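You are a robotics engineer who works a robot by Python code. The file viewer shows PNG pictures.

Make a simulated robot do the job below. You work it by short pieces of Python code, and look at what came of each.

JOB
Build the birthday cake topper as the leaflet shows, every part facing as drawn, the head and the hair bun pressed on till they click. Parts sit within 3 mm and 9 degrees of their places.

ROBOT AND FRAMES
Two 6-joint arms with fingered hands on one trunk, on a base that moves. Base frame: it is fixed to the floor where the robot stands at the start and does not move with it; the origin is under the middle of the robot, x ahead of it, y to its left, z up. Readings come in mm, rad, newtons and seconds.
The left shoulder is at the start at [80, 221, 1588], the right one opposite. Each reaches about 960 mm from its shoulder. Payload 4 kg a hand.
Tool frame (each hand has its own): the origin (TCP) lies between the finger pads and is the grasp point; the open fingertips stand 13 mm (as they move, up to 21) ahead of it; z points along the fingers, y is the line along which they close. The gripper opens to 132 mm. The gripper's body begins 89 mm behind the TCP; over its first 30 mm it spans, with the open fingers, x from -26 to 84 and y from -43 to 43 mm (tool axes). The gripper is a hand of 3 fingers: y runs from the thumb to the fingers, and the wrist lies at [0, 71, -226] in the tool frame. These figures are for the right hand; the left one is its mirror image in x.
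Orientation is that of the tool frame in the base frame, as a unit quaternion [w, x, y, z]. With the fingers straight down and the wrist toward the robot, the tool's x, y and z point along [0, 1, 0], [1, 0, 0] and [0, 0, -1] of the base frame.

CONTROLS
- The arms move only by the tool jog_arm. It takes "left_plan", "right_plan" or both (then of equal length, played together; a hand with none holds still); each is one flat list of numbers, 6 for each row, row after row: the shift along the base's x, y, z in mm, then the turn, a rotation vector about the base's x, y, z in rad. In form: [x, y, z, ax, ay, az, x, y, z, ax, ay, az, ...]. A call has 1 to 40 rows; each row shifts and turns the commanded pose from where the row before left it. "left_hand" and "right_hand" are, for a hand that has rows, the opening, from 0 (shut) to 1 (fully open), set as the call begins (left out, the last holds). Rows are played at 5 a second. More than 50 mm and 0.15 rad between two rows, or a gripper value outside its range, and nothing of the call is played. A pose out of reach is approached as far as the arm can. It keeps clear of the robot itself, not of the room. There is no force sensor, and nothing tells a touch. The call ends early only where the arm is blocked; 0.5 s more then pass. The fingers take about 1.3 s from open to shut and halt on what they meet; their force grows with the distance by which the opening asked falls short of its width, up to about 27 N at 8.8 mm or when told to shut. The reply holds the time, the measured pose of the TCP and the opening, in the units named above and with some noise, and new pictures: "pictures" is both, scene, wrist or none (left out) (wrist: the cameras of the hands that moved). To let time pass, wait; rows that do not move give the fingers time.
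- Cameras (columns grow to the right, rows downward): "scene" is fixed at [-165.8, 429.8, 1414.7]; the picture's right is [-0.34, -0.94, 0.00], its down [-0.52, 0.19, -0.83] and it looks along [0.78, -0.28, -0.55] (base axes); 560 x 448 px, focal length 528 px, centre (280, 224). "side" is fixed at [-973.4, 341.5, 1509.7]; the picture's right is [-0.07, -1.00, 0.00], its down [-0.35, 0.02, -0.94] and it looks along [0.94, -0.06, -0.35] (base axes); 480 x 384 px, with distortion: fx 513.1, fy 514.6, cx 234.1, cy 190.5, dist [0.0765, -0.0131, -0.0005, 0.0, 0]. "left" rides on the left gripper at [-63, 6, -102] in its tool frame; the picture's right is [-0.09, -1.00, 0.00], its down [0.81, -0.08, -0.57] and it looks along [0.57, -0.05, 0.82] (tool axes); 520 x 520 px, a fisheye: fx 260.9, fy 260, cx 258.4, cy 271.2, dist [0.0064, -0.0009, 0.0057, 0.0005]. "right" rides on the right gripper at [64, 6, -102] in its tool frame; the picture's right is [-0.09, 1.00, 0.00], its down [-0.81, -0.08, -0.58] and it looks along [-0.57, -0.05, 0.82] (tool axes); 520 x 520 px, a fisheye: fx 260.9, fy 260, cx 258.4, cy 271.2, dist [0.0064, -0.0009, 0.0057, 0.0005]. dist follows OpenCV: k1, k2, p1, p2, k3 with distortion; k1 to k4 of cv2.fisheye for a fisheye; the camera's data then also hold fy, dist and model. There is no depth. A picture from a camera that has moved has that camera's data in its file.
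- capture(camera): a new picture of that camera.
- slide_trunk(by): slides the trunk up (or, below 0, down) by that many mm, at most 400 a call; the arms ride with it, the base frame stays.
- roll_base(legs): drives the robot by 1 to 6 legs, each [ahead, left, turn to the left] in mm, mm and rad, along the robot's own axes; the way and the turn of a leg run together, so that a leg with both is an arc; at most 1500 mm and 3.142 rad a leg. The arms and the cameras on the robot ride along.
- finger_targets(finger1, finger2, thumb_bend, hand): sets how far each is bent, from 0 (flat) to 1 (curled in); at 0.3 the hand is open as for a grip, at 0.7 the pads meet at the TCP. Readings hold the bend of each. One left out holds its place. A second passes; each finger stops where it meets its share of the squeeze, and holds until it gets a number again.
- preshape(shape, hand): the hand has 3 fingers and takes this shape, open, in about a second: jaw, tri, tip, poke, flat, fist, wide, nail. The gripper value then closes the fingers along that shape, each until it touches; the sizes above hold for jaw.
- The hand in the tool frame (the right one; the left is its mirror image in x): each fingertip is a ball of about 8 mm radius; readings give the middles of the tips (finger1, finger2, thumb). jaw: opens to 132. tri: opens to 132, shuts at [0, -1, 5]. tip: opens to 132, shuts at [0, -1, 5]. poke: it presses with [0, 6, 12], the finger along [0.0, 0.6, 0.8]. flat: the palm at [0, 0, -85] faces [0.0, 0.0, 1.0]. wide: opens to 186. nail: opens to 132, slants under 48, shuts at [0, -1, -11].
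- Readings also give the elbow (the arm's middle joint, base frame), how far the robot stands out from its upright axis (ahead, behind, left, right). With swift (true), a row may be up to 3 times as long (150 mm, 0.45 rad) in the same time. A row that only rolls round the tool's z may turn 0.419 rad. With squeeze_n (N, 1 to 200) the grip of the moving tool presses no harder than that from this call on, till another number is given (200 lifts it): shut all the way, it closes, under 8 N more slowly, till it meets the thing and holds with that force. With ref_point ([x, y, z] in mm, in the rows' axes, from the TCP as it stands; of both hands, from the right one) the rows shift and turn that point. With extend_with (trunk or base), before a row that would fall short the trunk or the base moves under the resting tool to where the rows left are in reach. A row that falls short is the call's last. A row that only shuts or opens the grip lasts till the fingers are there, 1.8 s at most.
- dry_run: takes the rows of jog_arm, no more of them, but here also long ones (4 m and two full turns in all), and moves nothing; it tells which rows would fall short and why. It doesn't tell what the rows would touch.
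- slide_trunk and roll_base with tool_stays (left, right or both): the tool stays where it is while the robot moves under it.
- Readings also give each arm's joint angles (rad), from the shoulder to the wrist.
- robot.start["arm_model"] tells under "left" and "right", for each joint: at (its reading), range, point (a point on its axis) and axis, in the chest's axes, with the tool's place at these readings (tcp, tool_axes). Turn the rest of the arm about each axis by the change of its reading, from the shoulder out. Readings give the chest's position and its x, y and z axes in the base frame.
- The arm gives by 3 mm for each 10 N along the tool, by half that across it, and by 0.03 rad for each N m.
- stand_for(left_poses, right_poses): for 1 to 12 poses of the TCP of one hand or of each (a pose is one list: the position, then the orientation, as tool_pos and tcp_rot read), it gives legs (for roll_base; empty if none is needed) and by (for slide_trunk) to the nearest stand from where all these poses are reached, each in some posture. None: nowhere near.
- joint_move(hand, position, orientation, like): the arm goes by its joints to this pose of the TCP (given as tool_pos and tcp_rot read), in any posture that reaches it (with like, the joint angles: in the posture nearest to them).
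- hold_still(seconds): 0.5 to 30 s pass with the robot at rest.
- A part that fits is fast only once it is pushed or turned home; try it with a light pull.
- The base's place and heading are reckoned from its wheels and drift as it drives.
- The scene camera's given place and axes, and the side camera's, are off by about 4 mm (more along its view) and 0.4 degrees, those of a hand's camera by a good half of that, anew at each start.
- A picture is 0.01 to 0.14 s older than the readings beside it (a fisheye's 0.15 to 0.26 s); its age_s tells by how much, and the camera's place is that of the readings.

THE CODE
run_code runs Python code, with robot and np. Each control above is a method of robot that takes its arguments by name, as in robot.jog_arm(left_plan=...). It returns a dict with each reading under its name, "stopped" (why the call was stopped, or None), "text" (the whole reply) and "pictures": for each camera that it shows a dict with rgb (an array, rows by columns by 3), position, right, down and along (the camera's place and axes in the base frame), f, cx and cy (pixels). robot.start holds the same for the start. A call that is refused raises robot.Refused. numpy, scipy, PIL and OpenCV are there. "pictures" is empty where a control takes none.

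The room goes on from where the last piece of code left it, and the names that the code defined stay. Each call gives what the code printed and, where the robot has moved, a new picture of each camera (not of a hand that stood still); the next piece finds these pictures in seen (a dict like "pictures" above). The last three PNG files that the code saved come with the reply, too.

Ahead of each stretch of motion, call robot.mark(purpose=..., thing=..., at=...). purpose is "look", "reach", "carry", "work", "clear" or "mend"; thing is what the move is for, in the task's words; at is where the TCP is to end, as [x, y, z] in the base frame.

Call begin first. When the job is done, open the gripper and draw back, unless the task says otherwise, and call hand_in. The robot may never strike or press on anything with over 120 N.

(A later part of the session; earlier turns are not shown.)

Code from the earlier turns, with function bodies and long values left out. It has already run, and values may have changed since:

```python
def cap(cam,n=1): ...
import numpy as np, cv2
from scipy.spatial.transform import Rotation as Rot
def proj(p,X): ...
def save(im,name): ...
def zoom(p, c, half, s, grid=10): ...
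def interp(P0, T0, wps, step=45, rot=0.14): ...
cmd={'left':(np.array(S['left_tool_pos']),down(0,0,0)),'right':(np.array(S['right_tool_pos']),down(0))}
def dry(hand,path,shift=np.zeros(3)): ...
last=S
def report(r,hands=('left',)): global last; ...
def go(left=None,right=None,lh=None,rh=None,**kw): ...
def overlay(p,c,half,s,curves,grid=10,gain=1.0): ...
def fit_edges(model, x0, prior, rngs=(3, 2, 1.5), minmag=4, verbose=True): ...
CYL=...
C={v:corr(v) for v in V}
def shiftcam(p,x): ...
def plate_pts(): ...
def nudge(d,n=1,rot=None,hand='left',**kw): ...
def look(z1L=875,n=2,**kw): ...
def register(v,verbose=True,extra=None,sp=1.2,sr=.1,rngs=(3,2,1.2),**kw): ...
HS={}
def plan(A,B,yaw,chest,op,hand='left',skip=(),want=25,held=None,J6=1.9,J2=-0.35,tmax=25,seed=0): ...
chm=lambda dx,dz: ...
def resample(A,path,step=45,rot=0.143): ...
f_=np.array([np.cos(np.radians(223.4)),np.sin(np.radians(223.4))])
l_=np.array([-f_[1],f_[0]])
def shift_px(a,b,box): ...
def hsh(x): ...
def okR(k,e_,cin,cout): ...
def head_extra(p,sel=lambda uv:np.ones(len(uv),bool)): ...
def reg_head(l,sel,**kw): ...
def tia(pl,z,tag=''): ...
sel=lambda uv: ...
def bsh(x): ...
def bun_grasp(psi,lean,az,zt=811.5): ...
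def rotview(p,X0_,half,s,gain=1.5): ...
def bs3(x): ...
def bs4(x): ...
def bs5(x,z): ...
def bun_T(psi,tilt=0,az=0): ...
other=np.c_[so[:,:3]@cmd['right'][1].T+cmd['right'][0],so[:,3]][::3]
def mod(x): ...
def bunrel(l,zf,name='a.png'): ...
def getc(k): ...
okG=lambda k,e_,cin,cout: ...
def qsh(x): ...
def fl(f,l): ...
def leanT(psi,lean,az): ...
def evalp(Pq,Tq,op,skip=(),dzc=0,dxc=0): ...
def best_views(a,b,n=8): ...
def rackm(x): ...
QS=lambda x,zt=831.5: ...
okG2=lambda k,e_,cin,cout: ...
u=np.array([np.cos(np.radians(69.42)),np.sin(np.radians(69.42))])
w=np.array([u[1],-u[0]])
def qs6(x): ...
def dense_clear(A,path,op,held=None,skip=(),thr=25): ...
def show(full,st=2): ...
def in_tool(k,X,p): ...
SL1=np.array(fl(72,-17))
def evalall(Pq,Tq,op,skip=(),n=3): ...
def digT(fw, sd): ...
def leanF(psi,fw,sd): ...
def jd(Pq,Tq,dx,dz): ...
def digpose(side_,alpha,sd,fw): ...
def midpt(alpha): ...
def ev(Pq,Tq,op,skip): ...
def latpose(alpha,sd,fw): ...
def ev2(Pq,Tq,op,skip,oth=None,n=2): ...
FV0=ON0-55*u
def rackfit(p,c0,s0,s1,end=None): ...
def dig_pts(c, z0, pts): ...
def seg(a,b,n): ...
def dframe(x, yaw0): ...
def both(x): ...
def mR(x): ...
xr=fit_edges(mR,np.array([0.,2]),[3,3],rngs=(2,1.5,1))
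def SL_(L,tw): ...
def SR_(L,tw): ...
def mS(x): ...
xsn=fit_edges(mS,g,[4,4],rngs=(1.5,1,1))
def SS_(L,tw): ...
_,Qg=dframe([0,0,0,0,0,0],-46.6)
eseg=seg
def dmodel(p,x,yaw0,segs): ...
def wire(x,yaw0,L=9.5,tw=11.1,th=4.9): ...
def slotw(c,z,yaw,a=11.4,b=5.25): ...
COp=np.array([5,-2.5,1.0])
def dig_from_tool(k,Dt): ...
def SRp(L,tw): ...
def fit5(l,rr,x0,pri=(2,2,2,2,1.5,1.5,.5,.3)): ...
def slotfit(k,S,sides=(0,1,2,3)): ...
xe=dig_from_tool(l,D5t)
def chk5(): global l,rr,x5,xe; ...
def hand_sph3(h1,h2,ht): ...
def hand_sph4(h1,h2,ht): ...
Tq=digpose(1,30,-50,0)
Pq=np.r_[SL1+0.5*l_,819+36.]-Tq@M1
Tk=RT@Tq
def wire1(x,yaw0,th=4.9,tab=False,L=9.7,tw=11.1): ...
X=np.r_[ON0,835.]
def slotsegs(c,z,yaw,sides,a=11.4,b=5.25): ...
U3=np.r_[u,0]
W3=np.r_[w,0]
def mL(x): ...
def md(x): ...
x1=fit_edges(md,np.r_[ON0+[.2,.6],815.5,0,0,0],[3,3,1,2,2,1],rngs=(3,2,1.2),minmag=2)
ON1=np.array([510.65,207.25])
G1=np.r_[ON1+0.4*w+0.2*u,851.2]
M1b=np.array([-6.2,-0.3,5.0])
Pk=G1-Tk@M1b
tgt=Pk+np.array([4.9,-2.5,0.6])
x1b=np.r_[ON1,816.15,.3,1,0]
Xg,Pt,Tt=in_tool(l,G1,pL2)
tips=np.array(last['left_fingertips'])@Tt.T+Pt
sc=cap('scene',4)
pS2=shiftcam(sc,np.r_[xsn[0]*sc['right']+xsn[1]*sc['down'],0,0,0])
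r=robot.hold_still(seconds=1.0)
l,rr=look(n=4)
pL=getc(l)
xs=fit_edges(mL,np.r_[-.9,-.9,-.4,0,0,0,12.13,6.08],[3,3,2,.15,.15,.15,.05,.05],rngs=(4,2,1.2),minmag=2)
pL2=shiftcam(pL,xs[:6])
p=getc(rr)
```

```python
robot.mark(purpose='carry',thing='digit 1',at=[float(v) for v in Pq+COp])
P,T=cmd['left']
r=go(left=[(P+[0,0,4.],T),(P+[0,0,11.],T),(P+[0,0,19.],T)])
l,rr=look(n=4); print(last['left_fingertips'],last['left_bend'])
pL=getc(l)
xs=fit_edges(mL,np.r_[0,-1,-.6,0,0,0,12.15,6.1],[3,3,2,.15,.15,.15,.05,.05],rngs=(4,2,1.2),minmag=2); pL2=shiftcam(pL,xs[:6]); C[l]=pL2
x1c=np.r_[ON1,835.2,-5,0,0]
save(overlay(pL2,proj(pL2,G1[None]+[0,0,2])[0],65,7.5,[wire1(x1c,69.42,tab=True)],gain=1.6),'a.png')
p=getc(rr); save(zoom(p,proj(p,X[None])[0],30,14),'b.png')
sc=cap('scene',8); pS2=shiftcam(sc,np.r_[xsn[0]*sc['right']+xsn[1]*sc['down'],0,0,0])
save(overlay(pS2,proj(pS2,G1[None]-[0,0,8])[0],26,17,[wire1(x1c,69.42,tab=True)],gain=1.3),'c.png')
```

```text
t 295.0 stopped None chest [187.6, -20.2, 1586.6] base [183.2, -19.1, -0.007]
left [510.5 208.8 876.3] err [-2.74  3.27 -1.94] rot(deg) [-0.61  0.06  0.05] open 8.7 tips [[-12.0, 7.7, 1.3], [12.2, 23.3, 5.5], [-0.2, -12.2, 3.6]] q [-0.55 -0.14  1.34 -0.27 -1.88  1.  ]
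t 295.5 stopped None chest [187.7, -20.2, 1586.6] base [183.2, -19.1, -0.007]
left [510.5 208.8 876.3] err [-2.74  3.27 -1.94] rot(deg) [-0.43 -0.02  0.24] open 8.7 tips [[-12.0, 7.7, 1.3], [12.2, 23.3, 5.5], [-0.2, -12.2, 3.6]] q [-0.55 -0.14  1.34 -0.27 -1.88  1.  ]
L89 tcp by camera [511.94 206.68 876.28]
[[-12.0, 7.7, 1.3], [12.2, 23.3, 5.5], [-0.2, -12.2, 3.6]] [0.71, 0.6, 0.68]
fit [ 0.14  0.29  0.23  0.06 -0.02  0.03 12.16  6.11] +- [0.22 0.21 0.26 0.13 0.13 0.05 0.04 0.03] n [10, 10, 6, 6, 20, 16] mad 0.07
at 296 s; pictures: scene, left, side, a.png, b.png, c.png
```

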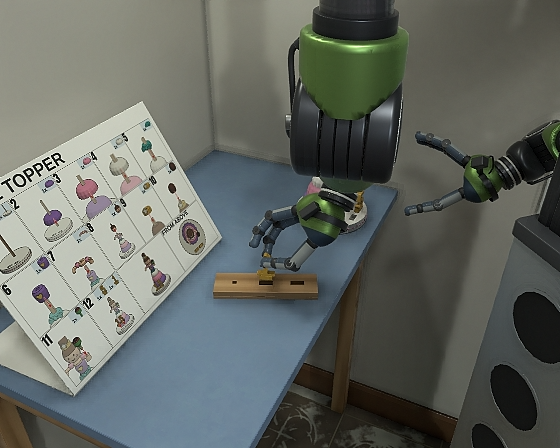

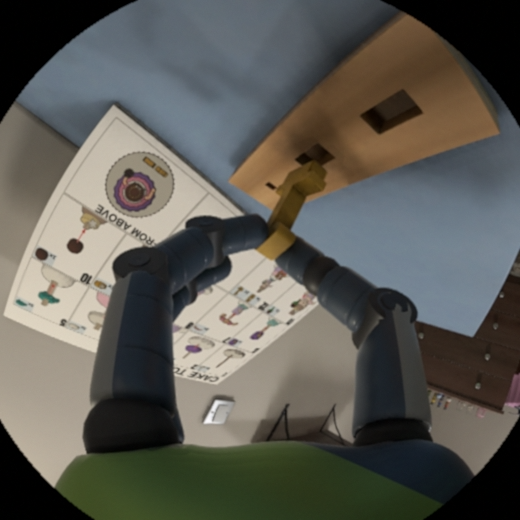

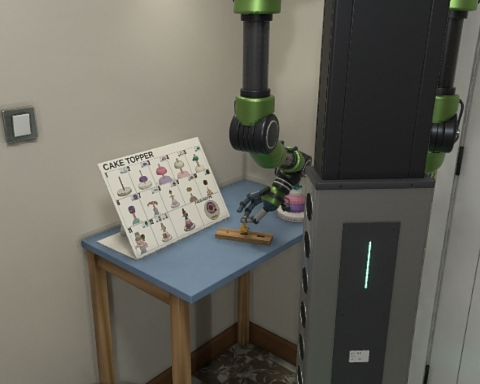

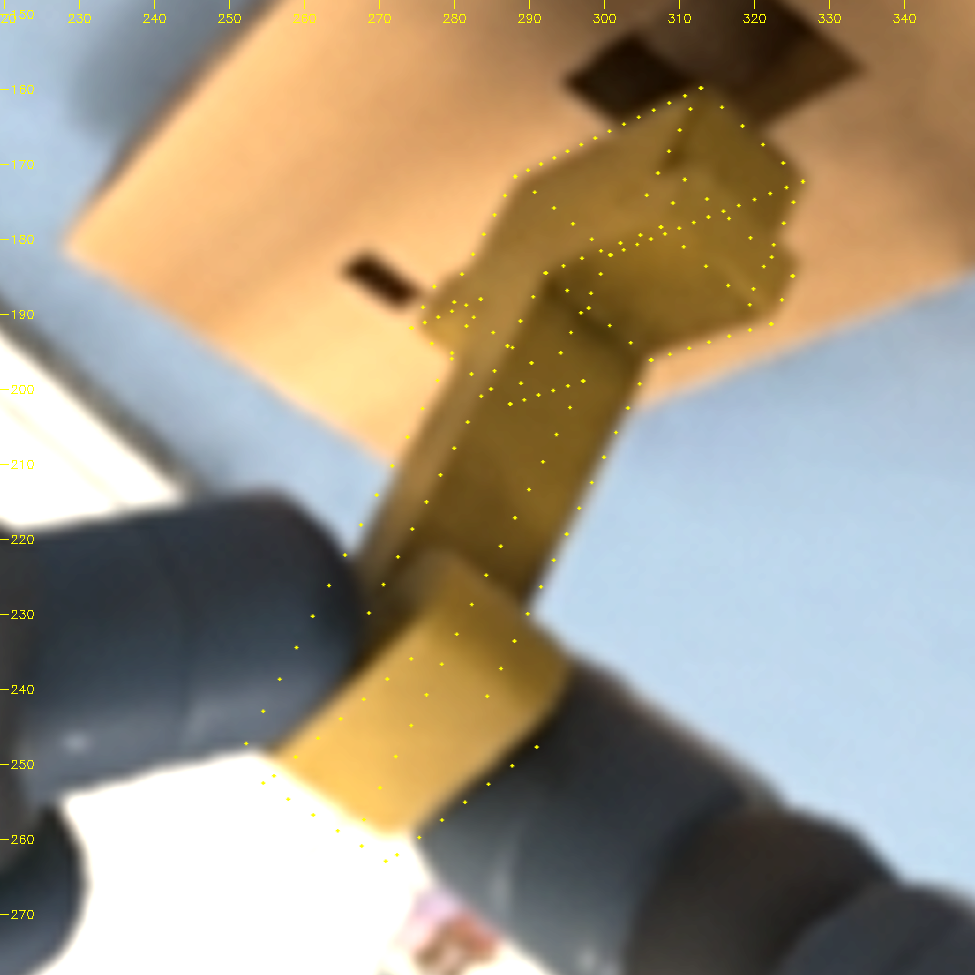

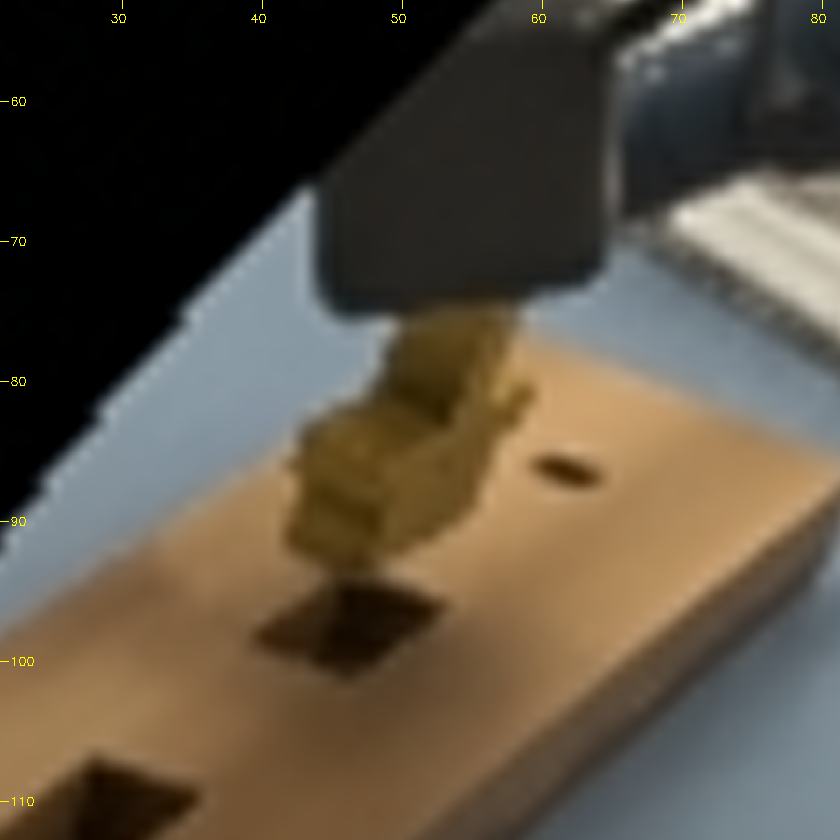

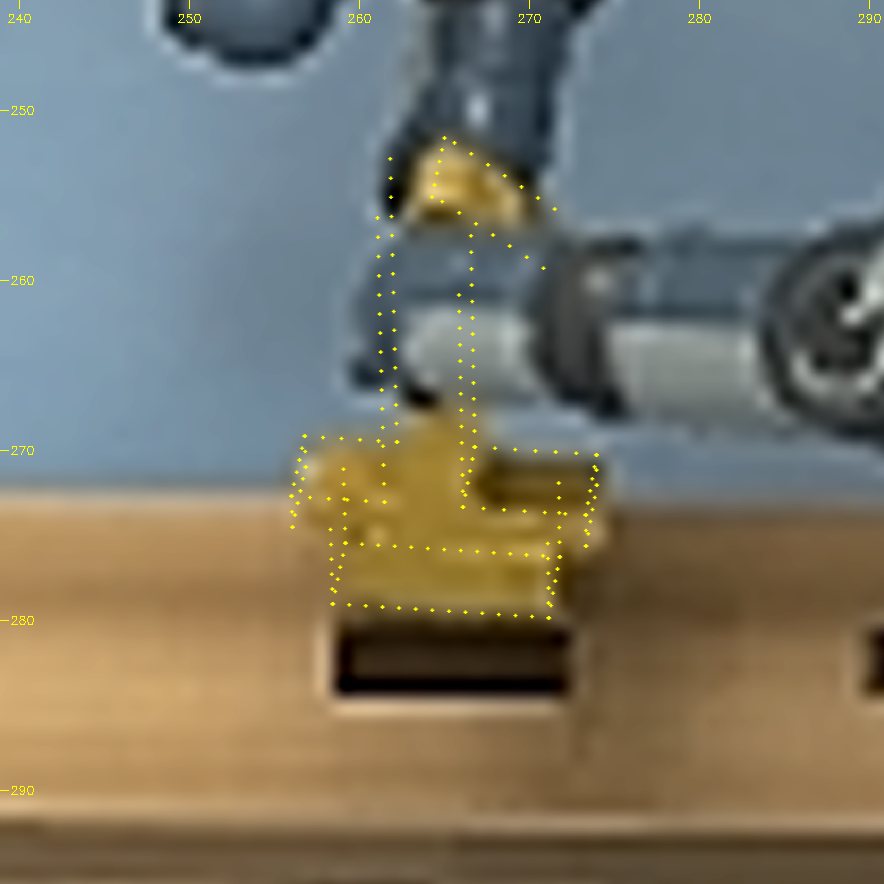

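```python
def ms(x): return [(pL2,*s) for s in slotsegs(x[:2],815,69.42,'fl',a=12.16,b=6.11)]+[(pL2,*eseg(np.r_[x[:2],815]+12.16*U3+5*W3,np.r_[x[:2],815]+12.16*U3+1*W3,4)),(pL2,*eseg(np.r_[x[:2],815]-11*U3-6.11*W3,np.r_[x[:2],815]-4*U3-6.11*W3,5))]
SO=fit_edges(ms,ON1,[2,2],rngs=(3,2,1)); print(SO,(SO-FV0)@u,(SO-FV0)@w)
pR=getc(rr)
def mR(x):
    p=shiftcam(pR,np.r_[x[:3],0,0,0]); return [(p,*s) for c_,sd_ in((SO,'fbl'),(FV0,'fbr')) for s in slotsegs(c_,815,69.42,sd_,a=12.16,b=6.11)]
xr=fit_edges(mR,np.r_[xr[:2],0],[2,2,.7],rngs=(2,1.5,1)); pR2=shiftcam(pR,np.r_[xr,0,0,0])
def mS(x):
    p=shiftcam(sc,np.r_[x[0]*sc['right']+x[1]*sc['down'],0,0,0]); return [(p,*s) for c_,sd_ in((SO,'blr'),(FV0,'fblr')) for s in slotsegs(c_,815,69.42,sd_,a=12.16,b=6.11)]
xs2=fit_edges(mS,xsn,[2,2],rngs=(1.5,1,1)); pS2=shiftcam(sc,np.r_[xs2[0]*sc['right']+xs2[1]*sc['down'],0,0,0])
def S1L_(L,tw,t,hf): return [((-9,t,-L),(9,t,-L),12),((-tw,-t+1,-L),(-tw,t-1,-L),6),((tw,t,-L+1),(tw,t,-2),5),((-tw,-t,-L+1),(-tw,-t,-5),3),((-14,-t,hf),(-4,-t,hf),7),((-15,-t,.5),(-15,-t,hf-.5),3),((-2.4,-t,7),(-2.4,-t,24),10),((-2.4,t,7),(-2.4,t,24),10),((4.6,t,9),(4.6,t,24),8),((14,t,hf),(9,t,hf),3)]
def S1R_(L,tw,t,hf): return [((-9,t,-L),(9,t,-L),8),((-tw,-t+1,-L),(-tw,t-1,-L),5),((tw,t,-L+1),(tw,t,-2),4),((-tw,-t,-L+1),(-tw,-t,-5),3),((-14,-t,hf),(-6,-t,hf),4),((-2.4,-t,12),(-2.4,-t,22),4)]
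def S1S_(L,tw,t,hf): return [((-9,-t,-L),(9,-t,-L),8),((-tw,-t,-L+1),(-tw,-t,-2),3),((tw,-t,-L+1),(tw,-t,-2),3),((-14,t,hf),(-5,t,hf),5),((14,t,hf),(7,t,hf),4),((-15,-3,hf),(-15,3,hf),3),((15,-3,hf),(15,3,hf),3)]
def md(x): return dmodel(pL2,x[:6],69.42,S1L_(*x[6:]))+dmodel(pR2,x[:6],69.42,S1R_(*x[6:]))+dmodel(pS2,x[:6],69.42,S1S_(*x[6:]))
xd=fit_edges(md,np.r_[ON1,834.7,-5,0,0,9.7,11.1,4.85,4.2],[3,3,2,4,4,4,.5,.15,.15,.4],rngs=(2.5,1.5,1),minmag=2); print(xd.round(2))
save(overlay(pL2,proj(pL2,G1[None]+[0,0,-5])[0],50,9.5,[np.vstack([m[1] for m in dmodel(pL2,xd[:6],69.42,S1L_(*xd[6:]))]),slotw(SO,815,69.42,12.16,6.11)],gain=1.6),'a.png')
save(overlay(pR2,proj(pR2,X[None])[0],22,20,[wire1(xd[:6],69.42,tab=True),slotw(SO,815,69.42,12.16,6.11)],gain=1.4),'b.png')
save(overlay(pS2,proj(pS2,G1[None]-[0,0,14])[0],20,22,[wire1(xd[:6],69.42,tab=True),slotw(SO,815,69.42,12.16,6.11)],gain=1.3),'c.png')
```

```text
fit [510.61 207.29] +- [0.06 0.09] n [10, 6, 4, 5] mad 0.10
[510.61 207.29] 55.42513918225559 -0.25395288767613045
fit [0.14 3.78 0.22] +- [0.13 1.19 0.57] n [9, 9, 6, 10, 10, 6] mad 0.11
fit [5.63 4.12] +- [0.14 0.13] n [10, 6, 6, 10, 10, 6, 6] mad 0.24
fit [510.46 207.14 834.75  -4.43   1.12   1.55   9.72  11.11   4.86   4.21] +- [0.03 0.16 0.33 0.28 0.28 0.6  0.32 0.1  0.03 0.31] n [11, 6, 5, 3, 7, 3, 10, 10, 8, 2, 7, 5, 4, 3, 4, 0, 7, 3, 3, 5, 3, 3, 3] mad 0.12
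[510.46 207.14 834.75  -4.43   1.12   1.55   9.72  11.11   4.86   4.21]
at 296 s; pictures: a.png, b.png, c.png
```

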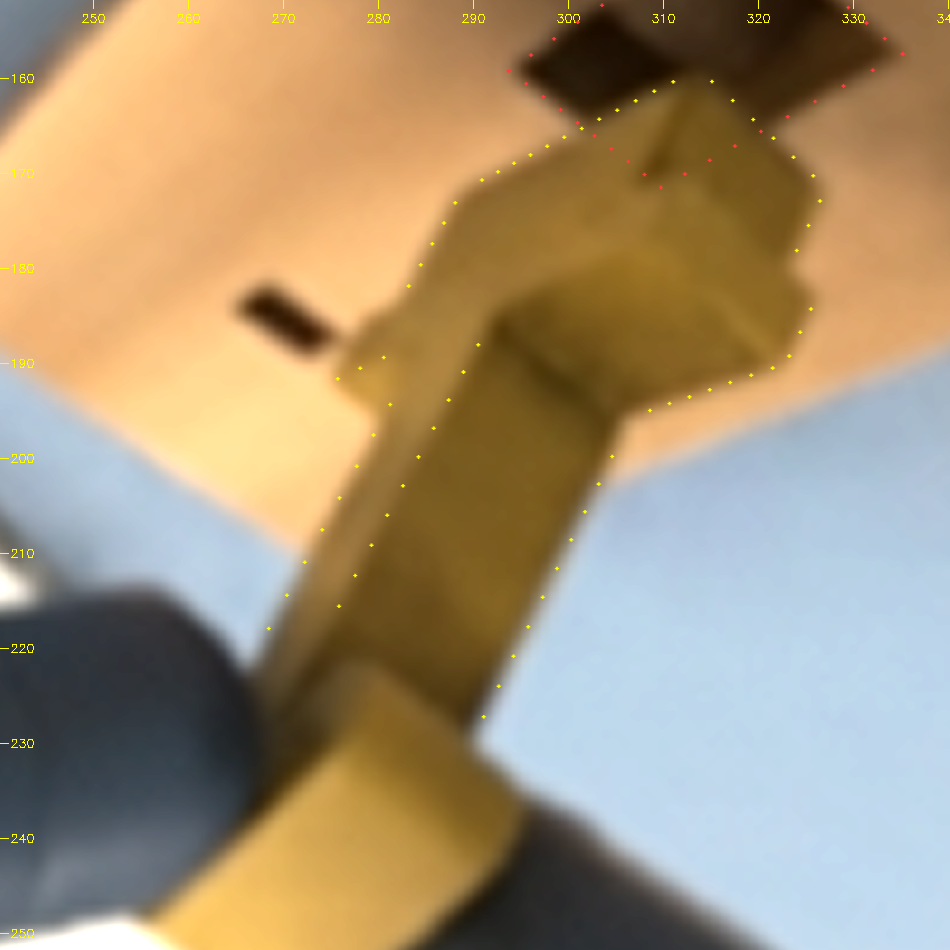

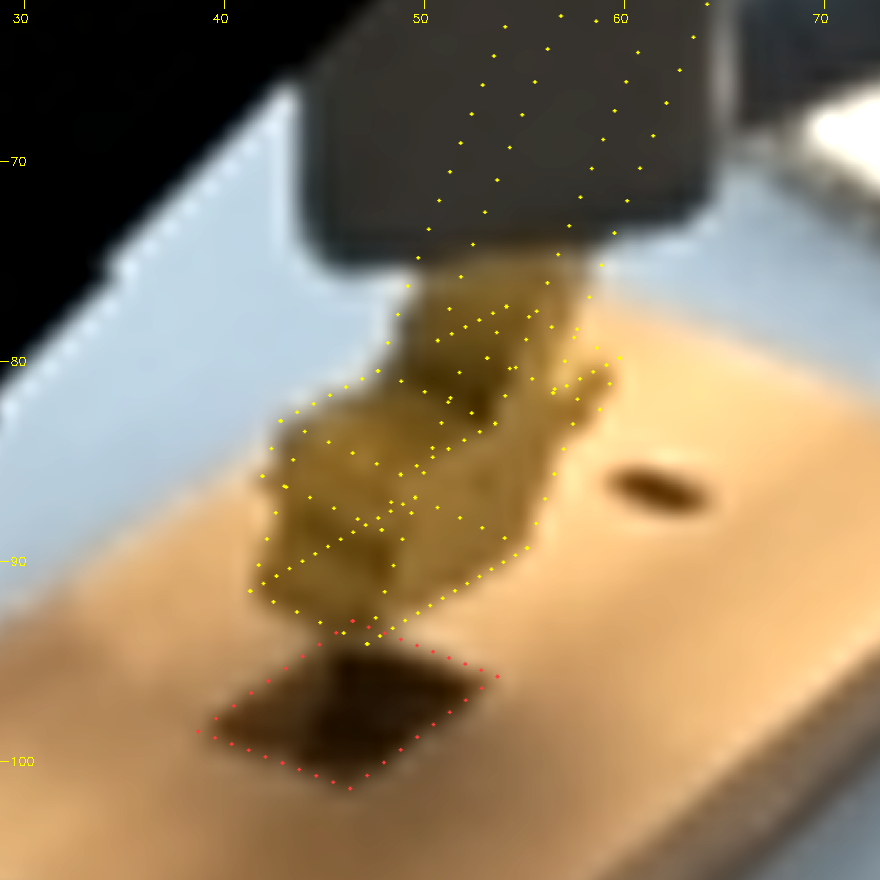

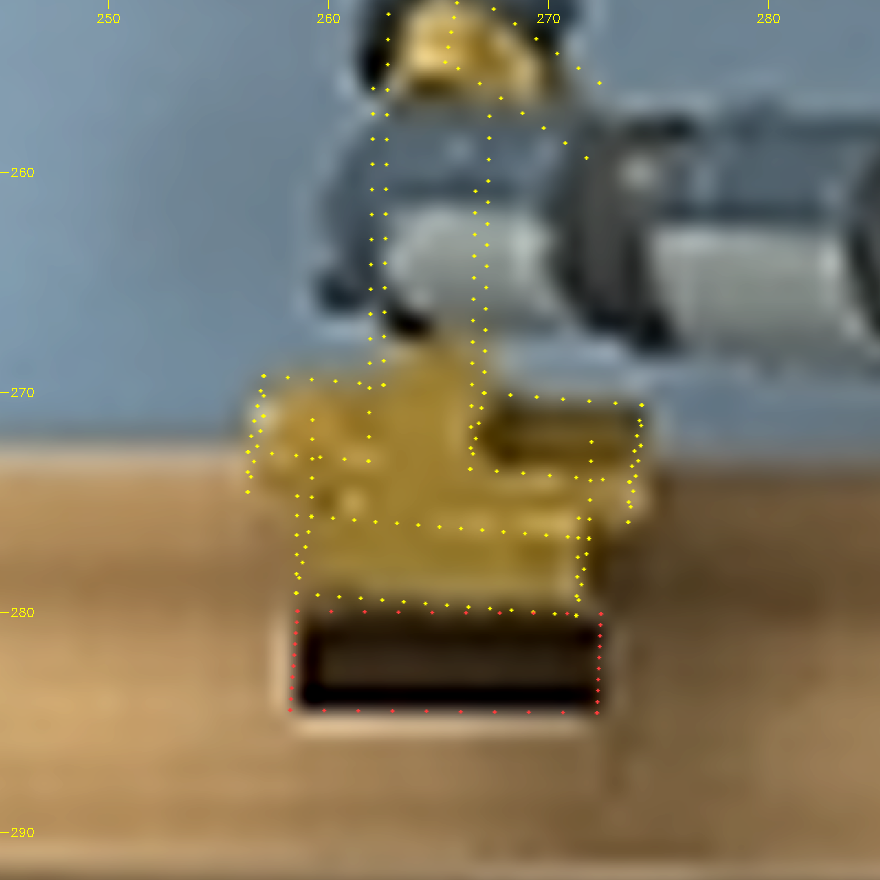

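```python
xd1=xd.copy(); xd1[5]=0.9
cD,QD=dframe(xd1[:6],69.42)
Xt,Pt,Tt=in_tool(l,cD,pL2); print('foot centre in tool',Xt,'model tcp',Pt,'cmd-model',cmd['left'][0]-Pt)
D1t=(Xt,Tt.T@QD); Tg1=Qg@D1t[1].T; Pg1=np.r_[SL1,819.]-Tg1@Xt
print('vs Tq',np.degrees(Rot.from_matrix(Tg1@Tq.T).as_rotvec()),Pg1)
CYL.pop('one',None)
HS[('left',905)]=hand_sph4(8,23.3,12.2); HS[('left',906)]=hand_sph4(14,23.3,17)
held1=np.array([np.r_[Xt+D1t[1]@np.array([a,0,h]),r_] for a,h,r_ in[(-7,-5,6),(0,-5,6),(7,-5,6),(-11,2,5),(11,2,5),(0,2,6),(1,12,6),(1,22,6),(1,32,6),(1,39,6),(-7,34,6)]])
print(ev2(Pg1,Tg1,906,('plate',),other,4), ev2(Pg1+[0,0,14],Tg1,905,('plate',),other,3))
COp=np.array([4.5,-2.4,0.6])
A=cmd['left']; Bh=(Pg1+COp+[0,0,9.7+5.5],Tg1)
A1=(A[0]+[0,0,9.]-8*U3,A[1]); B1=(Bh[0]+[0,0,9]+np.r_[6*f_-12*l_,0],Tg1)
mid=plan(A1,B1,-112,chm(0,0),905,held=held1,J6=1.8,tmax=25,want=25)
path=resample(A,[A1]+mid,step=32,rot=0.125)+[(Bh[0]+[0,0,3]+np.r_[1.5*f_-3.5*l_,0],Tg1),Bh]
dense_clear(A,path,905,held1,(),thr=32); show(path,2); print(len(path), dry('left',path))
```

```text
foot centre in tool [-28.71 -15.41  27.14] model tcp [509.53 208.   877.14] cmd-model [ 3.7  -2.47  1.1 ]
vs Tq [0.12 1.9  4.75] [645.18 -27.23 861.35]
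(0.76, 616, [(7, 'fiveP2', 'f2tip'), (7, 'purple2', 'nth'), (9, 'purple', 'nth'), (10, 'fiveP', 'n2')]) (0.79, 603, [(15, 'fiveP2', 'n1'), (18, 'purple3', 'nth'), (18, 'pink', 'nth')])
plan cost 606 ctrl [ 13. -11.   1.  -2.  -1.   3. -35.  30.  21.  -2.  12.  21.] rows 31 ends [[34.68, 1.83, 601.36], [13.6, 0.82, 589.75]]
[('plate', 3.4, 'held', '85/86'), ('fiveP2', 8.2, 'held', '85/86'), ('fiveP', 18.2, 'held', '85/86'), ('pink', 18.4, 'nth', '85/86'), ('purple3', 18.5, 'nth', '85/86'), ('purple2', 20.1, 'nth', '85/86'), ('pink2', 20.2, 'thtip', '85/86'), ('purple', 20.4, 'held', '85/86'), ('pink3', 23.5, 'thtip', '85/86'), ('table', 23.6, 'held', '85/86'), ('white', 26.8, 'thtip', '85/86'), ('white2', 30.2, 'thtip', '85/86')]
[520. 185. 888.] tilt 49 psi -4 1.82 -0.03 601
[542. 144. 894.] tilt 46 psi -16 1.8 -0.02 594
[553. 113. 903.] tilt 41 psi -27 1.81 -0.04 578
[561.  88. 908.] tilt 38 psi -39 1.76 -0.07 563
[572.  65. 908.] tilt 38 psi -53 1.64 -0.1 555
[585.  42. 905.] tilt 40 psi -66 1.48 -0.12 554
[601.  19. 900.] tilt 43 psi -81 1.28 -0.13 560
[619.  -3. 893.] tilt 46 psi -96 1.06 -0.12 572
[637. -25. 886.] tilt 49 psi -111 0.82 -0.09 590
[650. -30. 877.] tilt 49 psi -111 0.79 -0.04 604
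[650. -30. 877.] tilt 49 psi -111 0.79 -0.04 604
19 every row is in reach
at 296 s; pictures: scene, side
```

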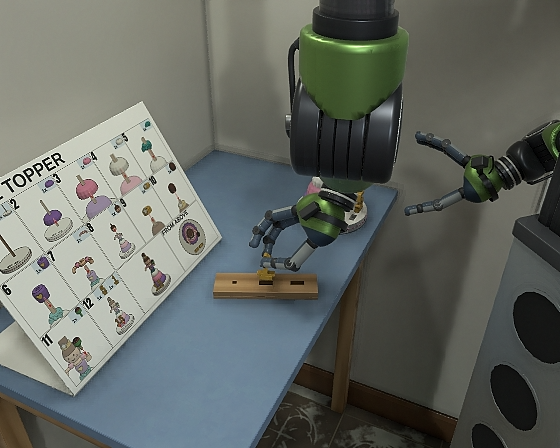

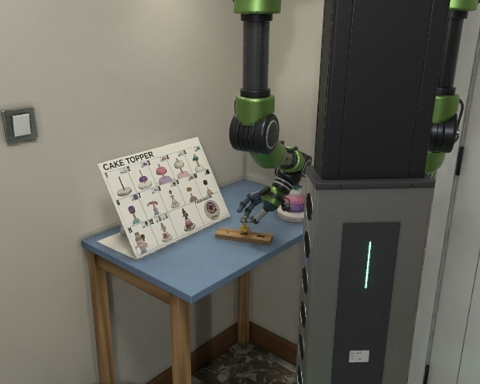

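```python
robot.mark(purpose='carry',thing='digit 1',at=[float(v) for v in Pg1+COp])
r=go(left=path)
def S1Rp(L,tw,t,hf): return [((-9,t,-L),(9,t,-L),10),((-tw,t,-L+1),(-tw,t,-2),4),((tw,t,-L+1),(tw,t,-4),3),((-15,t,.5),(-15,t,hf-.5),2),((-14,t,0),(-11.8,t,0),2),((-14,-t,hf),(-5,-t,hf),5),((-2.4,t,12),(-2.4,t,18),4)]
def chk1(fit=True):
    global l,rr,xe,x1
    l,rr=look(n=4); print(last['left_fingertips'])
    register(l,z1=0,slots=(0,1)); register(rr,z1=0,slots=(0,1))
    xe=dig_from_tool(l,D1t); c,Q=dframe(xe,-46.6); tb=c-9.7*Q[:,2]
    print('by tool',xe, 'tab l,f,z',np.round([(tb[:2]-SL1)@l_,(tb[:2]-SL1)@f_,tb[2]],2))
    Xc=np.r_[SL1,835.]
    save(overlay(C[l],proj(C[l],Xc[None])[0],60,8,[wire1(xe,-46.6,tab=True),slotw(SL1,819,-46.6)],gain=1.4),'a.png')
    save(overlay(C[rr],proj(C[rr],Xc[None])[0],36,13,[wire1(xe,-46.6,tab=True),slotw(SL1,819,-46.6)],gain=1.2),'b.png')
chk1()
```

```text
t 299.8 stopped None chest [188.6, -20.9, 1586.7] base [183.2, -19.1, -0.007]
left [647.5 -27.1 876.1] err [-2.18  2.53 -1.05] rot(deg) [0.37 0.17 0.16] open 8.6 tips [[-12.0, 7.7, 1.3], [12.2, 23.3, 5.5], [-0.2, -12.2, 3.6]] q [-0.64 -0.15  1.36 -0.73 -0.87 -0.48]
t 300.3 stopped None chest [188.4, -20.8, 1586.7] base [183.2, -19.1, -0.007]
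left [647.4 -27.  876.2] err [-2.28  2.63 -0.95] rot(deg) [0.44 0.19 0.3 ] open 8.6 tips [[-12.0, 7.7, 1.3], [12.2, 23.3, 5.5], [-0.2, -12.2, 3.6]] q [-0.64 -0.15  1.36 -0.73 -0.87 -0.48]
L90 tcp by camera [647.75 -28.1  875.27]
[[-12.0, 7.7, 1.3], [12.2, 23.3, 5.5], [-0.2, -12.2, 3.6]]
L90 fit [-0.55 -0.03  0.63  0.04  0.12 -0.13] +- [0.12 0.38 0.24 0.06 0.08 0.13] n [58, 11, 7] mad 0.17
R90 fit [-0.81 -0.18  2.03  0.01  0.02  0.08] +- [0.39 0.43 0.43 0.07 0.08 0.12] n [72, 13, 8] mad 0.17
by tool [642.21 -27.72 833.8    0.1    0.1   -0.38] tab l,f,z [ -0.69   0.46 824.1 ]
at 300 s; pictures: scene, left, side, a.png, b.png
```

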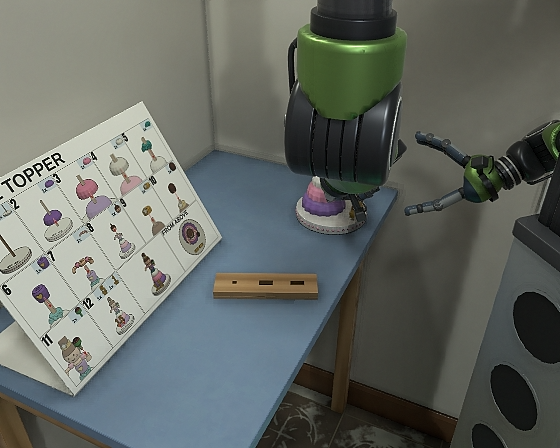

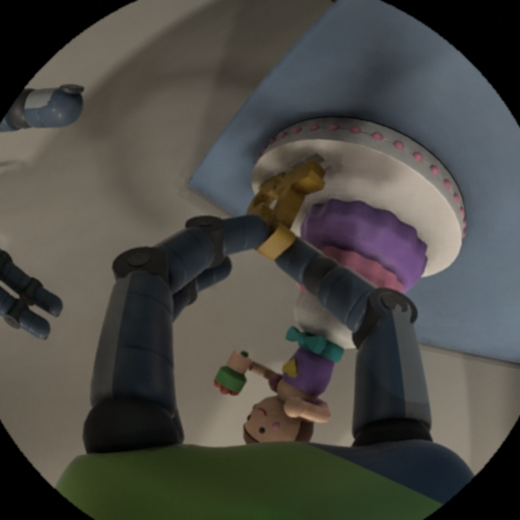

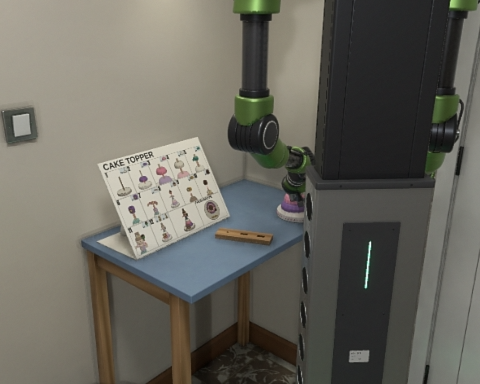

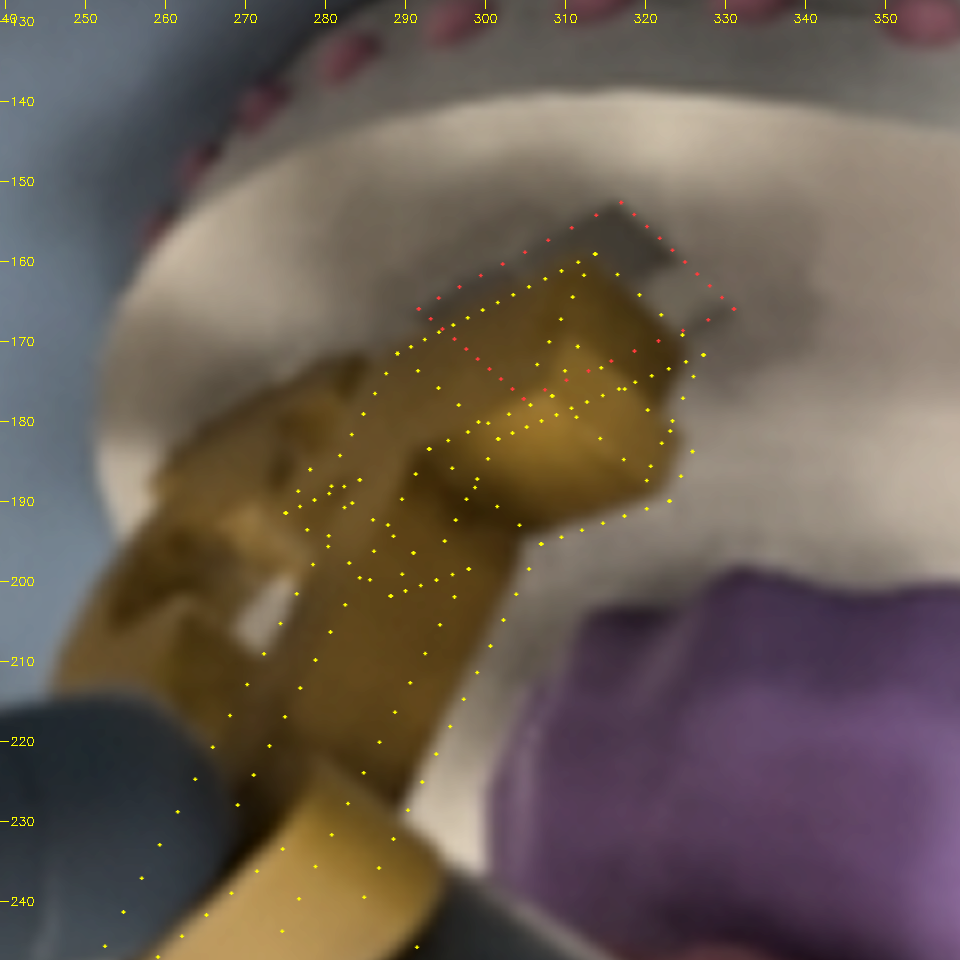

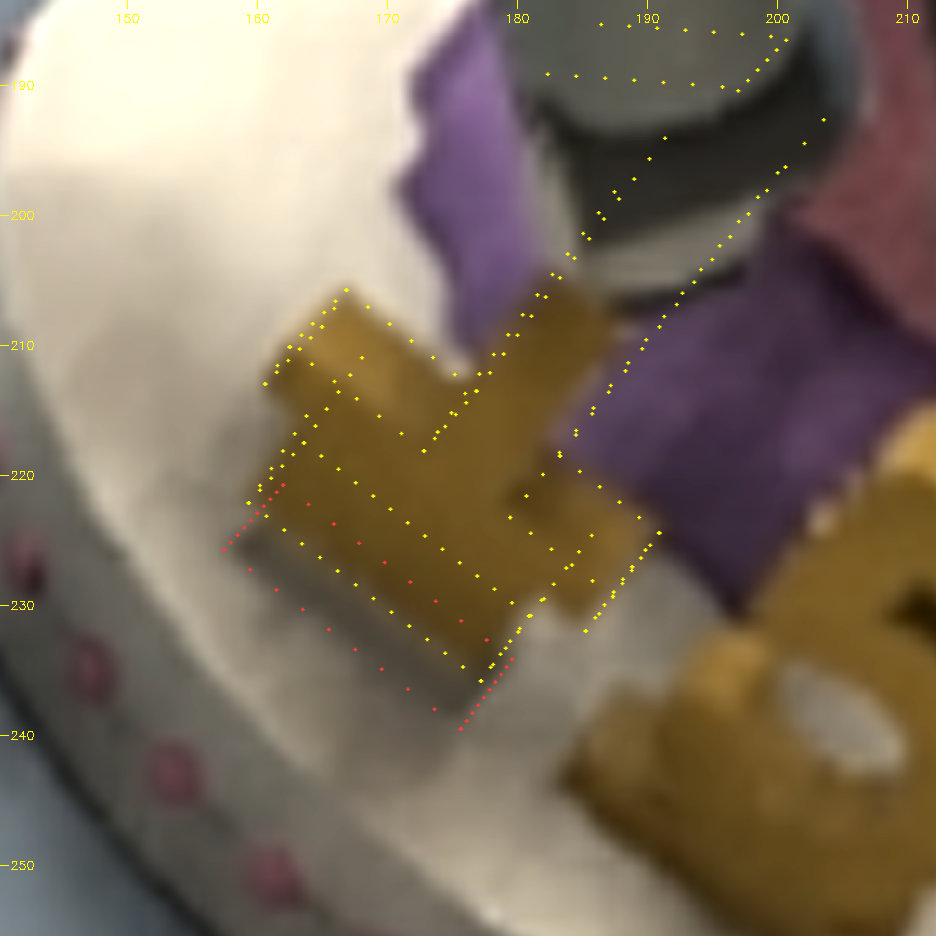

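```python
print(plate_pts()[1])
i1=int(np.argmin([np.linalg.norm(s[:2]-SL1) for s in plate_pts()[1]]))
def S1Lp(L,tw,t,hf): return [((-9,t,-L),(7,t,-L),12),((-tw,-t+1,-L),(-tw,t-1,-L),6),((-tw,-t,-L+1),(-tw,-t,-5),3),((-14,-t,hf),(-4,-t,hf),7),((-15,-t,.5),(-15,-t,hf-.5),3),((-2.4,-t,7),(-2.4,-t,24),10)]
def S1Rp(L,tw,t,hf): return [((-9,t,-L),(9,t,-L),10),((-tw,-t,-L+5),(-tw,-t,-4),2),((-tw,t,-L+1),(-tw,t,-2),4),((tw,t,-L+1),(tw,t,-1.5),4),((-15,t-1,hf),(-15,-t+1,hf),4),((15,t,.5),(15,t,hf),3),((12,t,0),(14,t,0),2),((-14,-t,hf),(-5,-t,hf),6),((14,-t,hf),(6,-t,hf),5),((-2.4,-t,8),(-2.4,-t,15),4),((4.6,t,13),(4.6,t,22),5)]
def fit1(x0,tab=True):
    for k in(l,rr):
        register(k,z1=0,slots=(),verbose=False,extra=lambda p:[(p,*s) for s in slotsegs(SL1,819,-46.6,'fl' if k==l else 'f')] if tab else [])
    def md(x): return dmodel(C[l],x[:6],-46.6,S1Lp(*x[6:])[0 if tab else 2:])+dmodel(C[rr],x[:6],-46.6,S1Rp(*x[6:])[0 if tab else 2:])
    x=fit_edges(md,np.r_[x0[:6],9.7,11.1,4.8,4.2],[1.5,1.5,1.5,2,2,2,.3,.15,.1,.3],rngs=(1.5,1.2,1),minmag=1.5)
    c,Q=dframe(x[:6],-46.6); tb=c-x[6]*Q[:,2]
    print('tab bottom l,f,z',np.round([(tb[:2]-SL1)@l_,(tb[:2]-SL1)@f_,tb[2]],2),'yaw,pitch,roll',x[3:6])
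    Xc=np.r_[SL1,828.]
    save(overlay(C[l],proj(C[l],Xc[None])[0],36,13,[np.vstack([m[1] for m in dmodel(C[l],x[:6],-46.6,S1Lp(*x[6:]))]),slotw(SL1,819,-46.6)],gain=1.9),'a.png')
    save(overlay(C[rr],proj(C[rr],Xc[None])[0],26,18,[np.vstack([m[1] for m in dmodel(C[rr],x[:6],-46.6,S1Rp(*x[6:]))]),slotw(SL1,819,-46.6)],gain=1.5),'b.png')
    return x
x1=fit1(xe)
```

```text
[array([642.95, -27.81, 819.  ]), array([666.38, -52.59, 819.  ])]
fit [641.05 -27.99 834.37  -0.17  -0.55   0.75   9.07  11.13   4.78   4.35] +- [0.09 0.07 0.27 0.45 0.3  0.43 0.28 0.09 0.06 0.27] n [12, 6, 3, 7, 3, 10, 10, 2, 4, 2, 4, 3, 2, 6, 5, 4, 5] mad 0.13
tab bottom l,f,z [ -1.11   1.59 825.31] yaw,pitch,roll [-0.17 -0.55  0.75]
at 300 s; pictures: a.png, b.png
```

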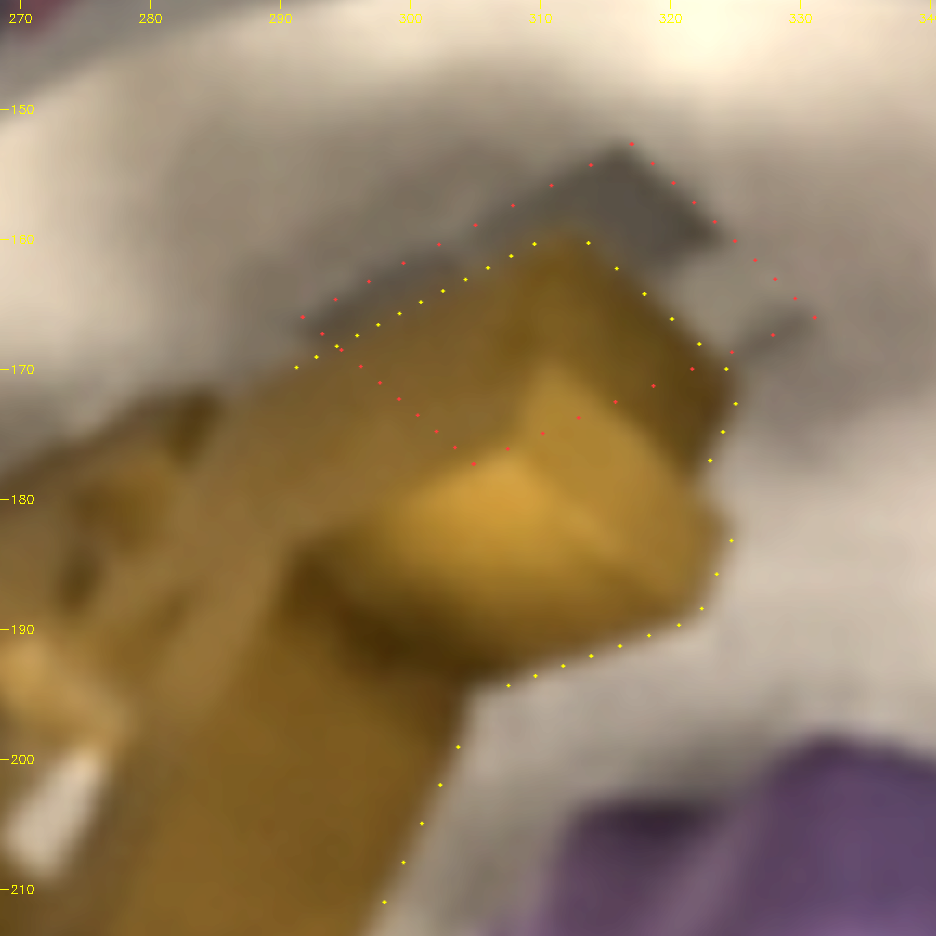

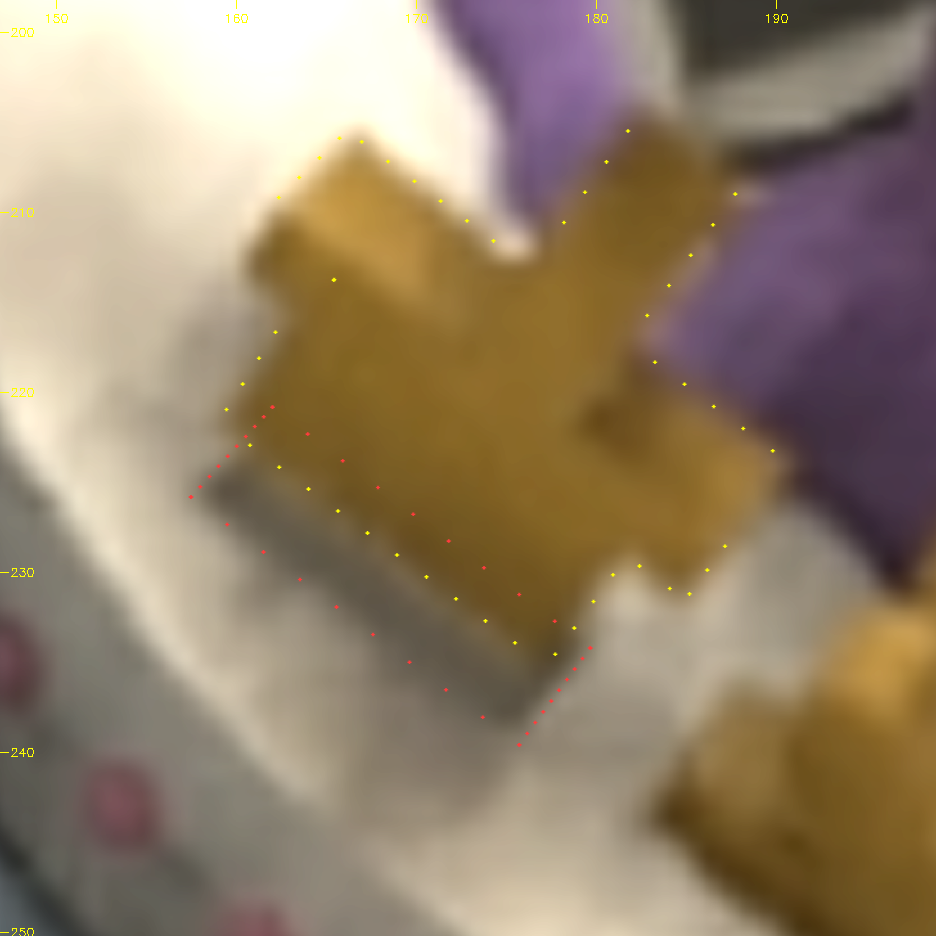

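```python
nudge(np.r_[-1.35*f_+1.0*l_,-3.5],1)
x1p=x1.copy()
l,rr=look(n=4); register(l,z1=0,slots=(i1,),verbose=False)
xe=dig_from_tool(l,D1t); print('by tool',xe,(xe[:2]-SL1)@l_,(xe[:2]-SL1)@f_)
x1=fit1(np.r_[xe[:3]+[-.8,-.2,.5],x1p[3:6]])
```

```text
t 300.9 stopped None chest [188.5, -20.8, 1586.7] base [183.2, -19.1, -0.007]
left [649.6 -28.5 872.2] err [-1.75  0.92 -1.45] rot(deg) [0.44 0.19 0.3 ] open 8.6 tips [[-12.0, 7.7, 1.3], [12.2, 23.3, 5.5], [-0.2, -12.2, 3.6]] q [-0.64 -0.14  1.33 -0.74 -0.86 -0.47]
t 301.4 stopped None chest [188.3, -20.7, 1586.7] base [183.2, -19.1, -0.007]
left [649.7 -28.4 872.2] err [-1.65  1.02 -1.45] rot(deg) [0.44 0.19 0.3 ] open 8.6 tips [[-12.0, 7.7, 1.3], [12.2, 23.3, 5.5], [-0.2, -12.2, 3.6]] q [-0.64 -0.14  1.33 -0.74 -0.86 -0.47]
L91 tcp by camera [649.11 -27.93 871.81]
by tool [644.2  -28.51 829.83   0.14   0.12  -0.35] 1.3104727803279541 -0.43241405052735327
fit [643.42 -28.84 830.22  -0.27  -0.26   1.22   9.45  10.91   4.85   4.3 ] +- [0.09 0.06 0.23 0.47 0.34 0.4  0.24 0.11 0.06 0.23] n [9, 6, 3, 7, 3, 10, 4, 0, 4, 4, 4, 3, 2, 6, 4, 4, 4] mad 0.11
tab bottom l,f,z [  1.22   0.41 820.78] yaw,pitch,roll [-0.27 -0.26  1.22]
at 301 s; pictures: scene, left, side, a.png, b.png
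```

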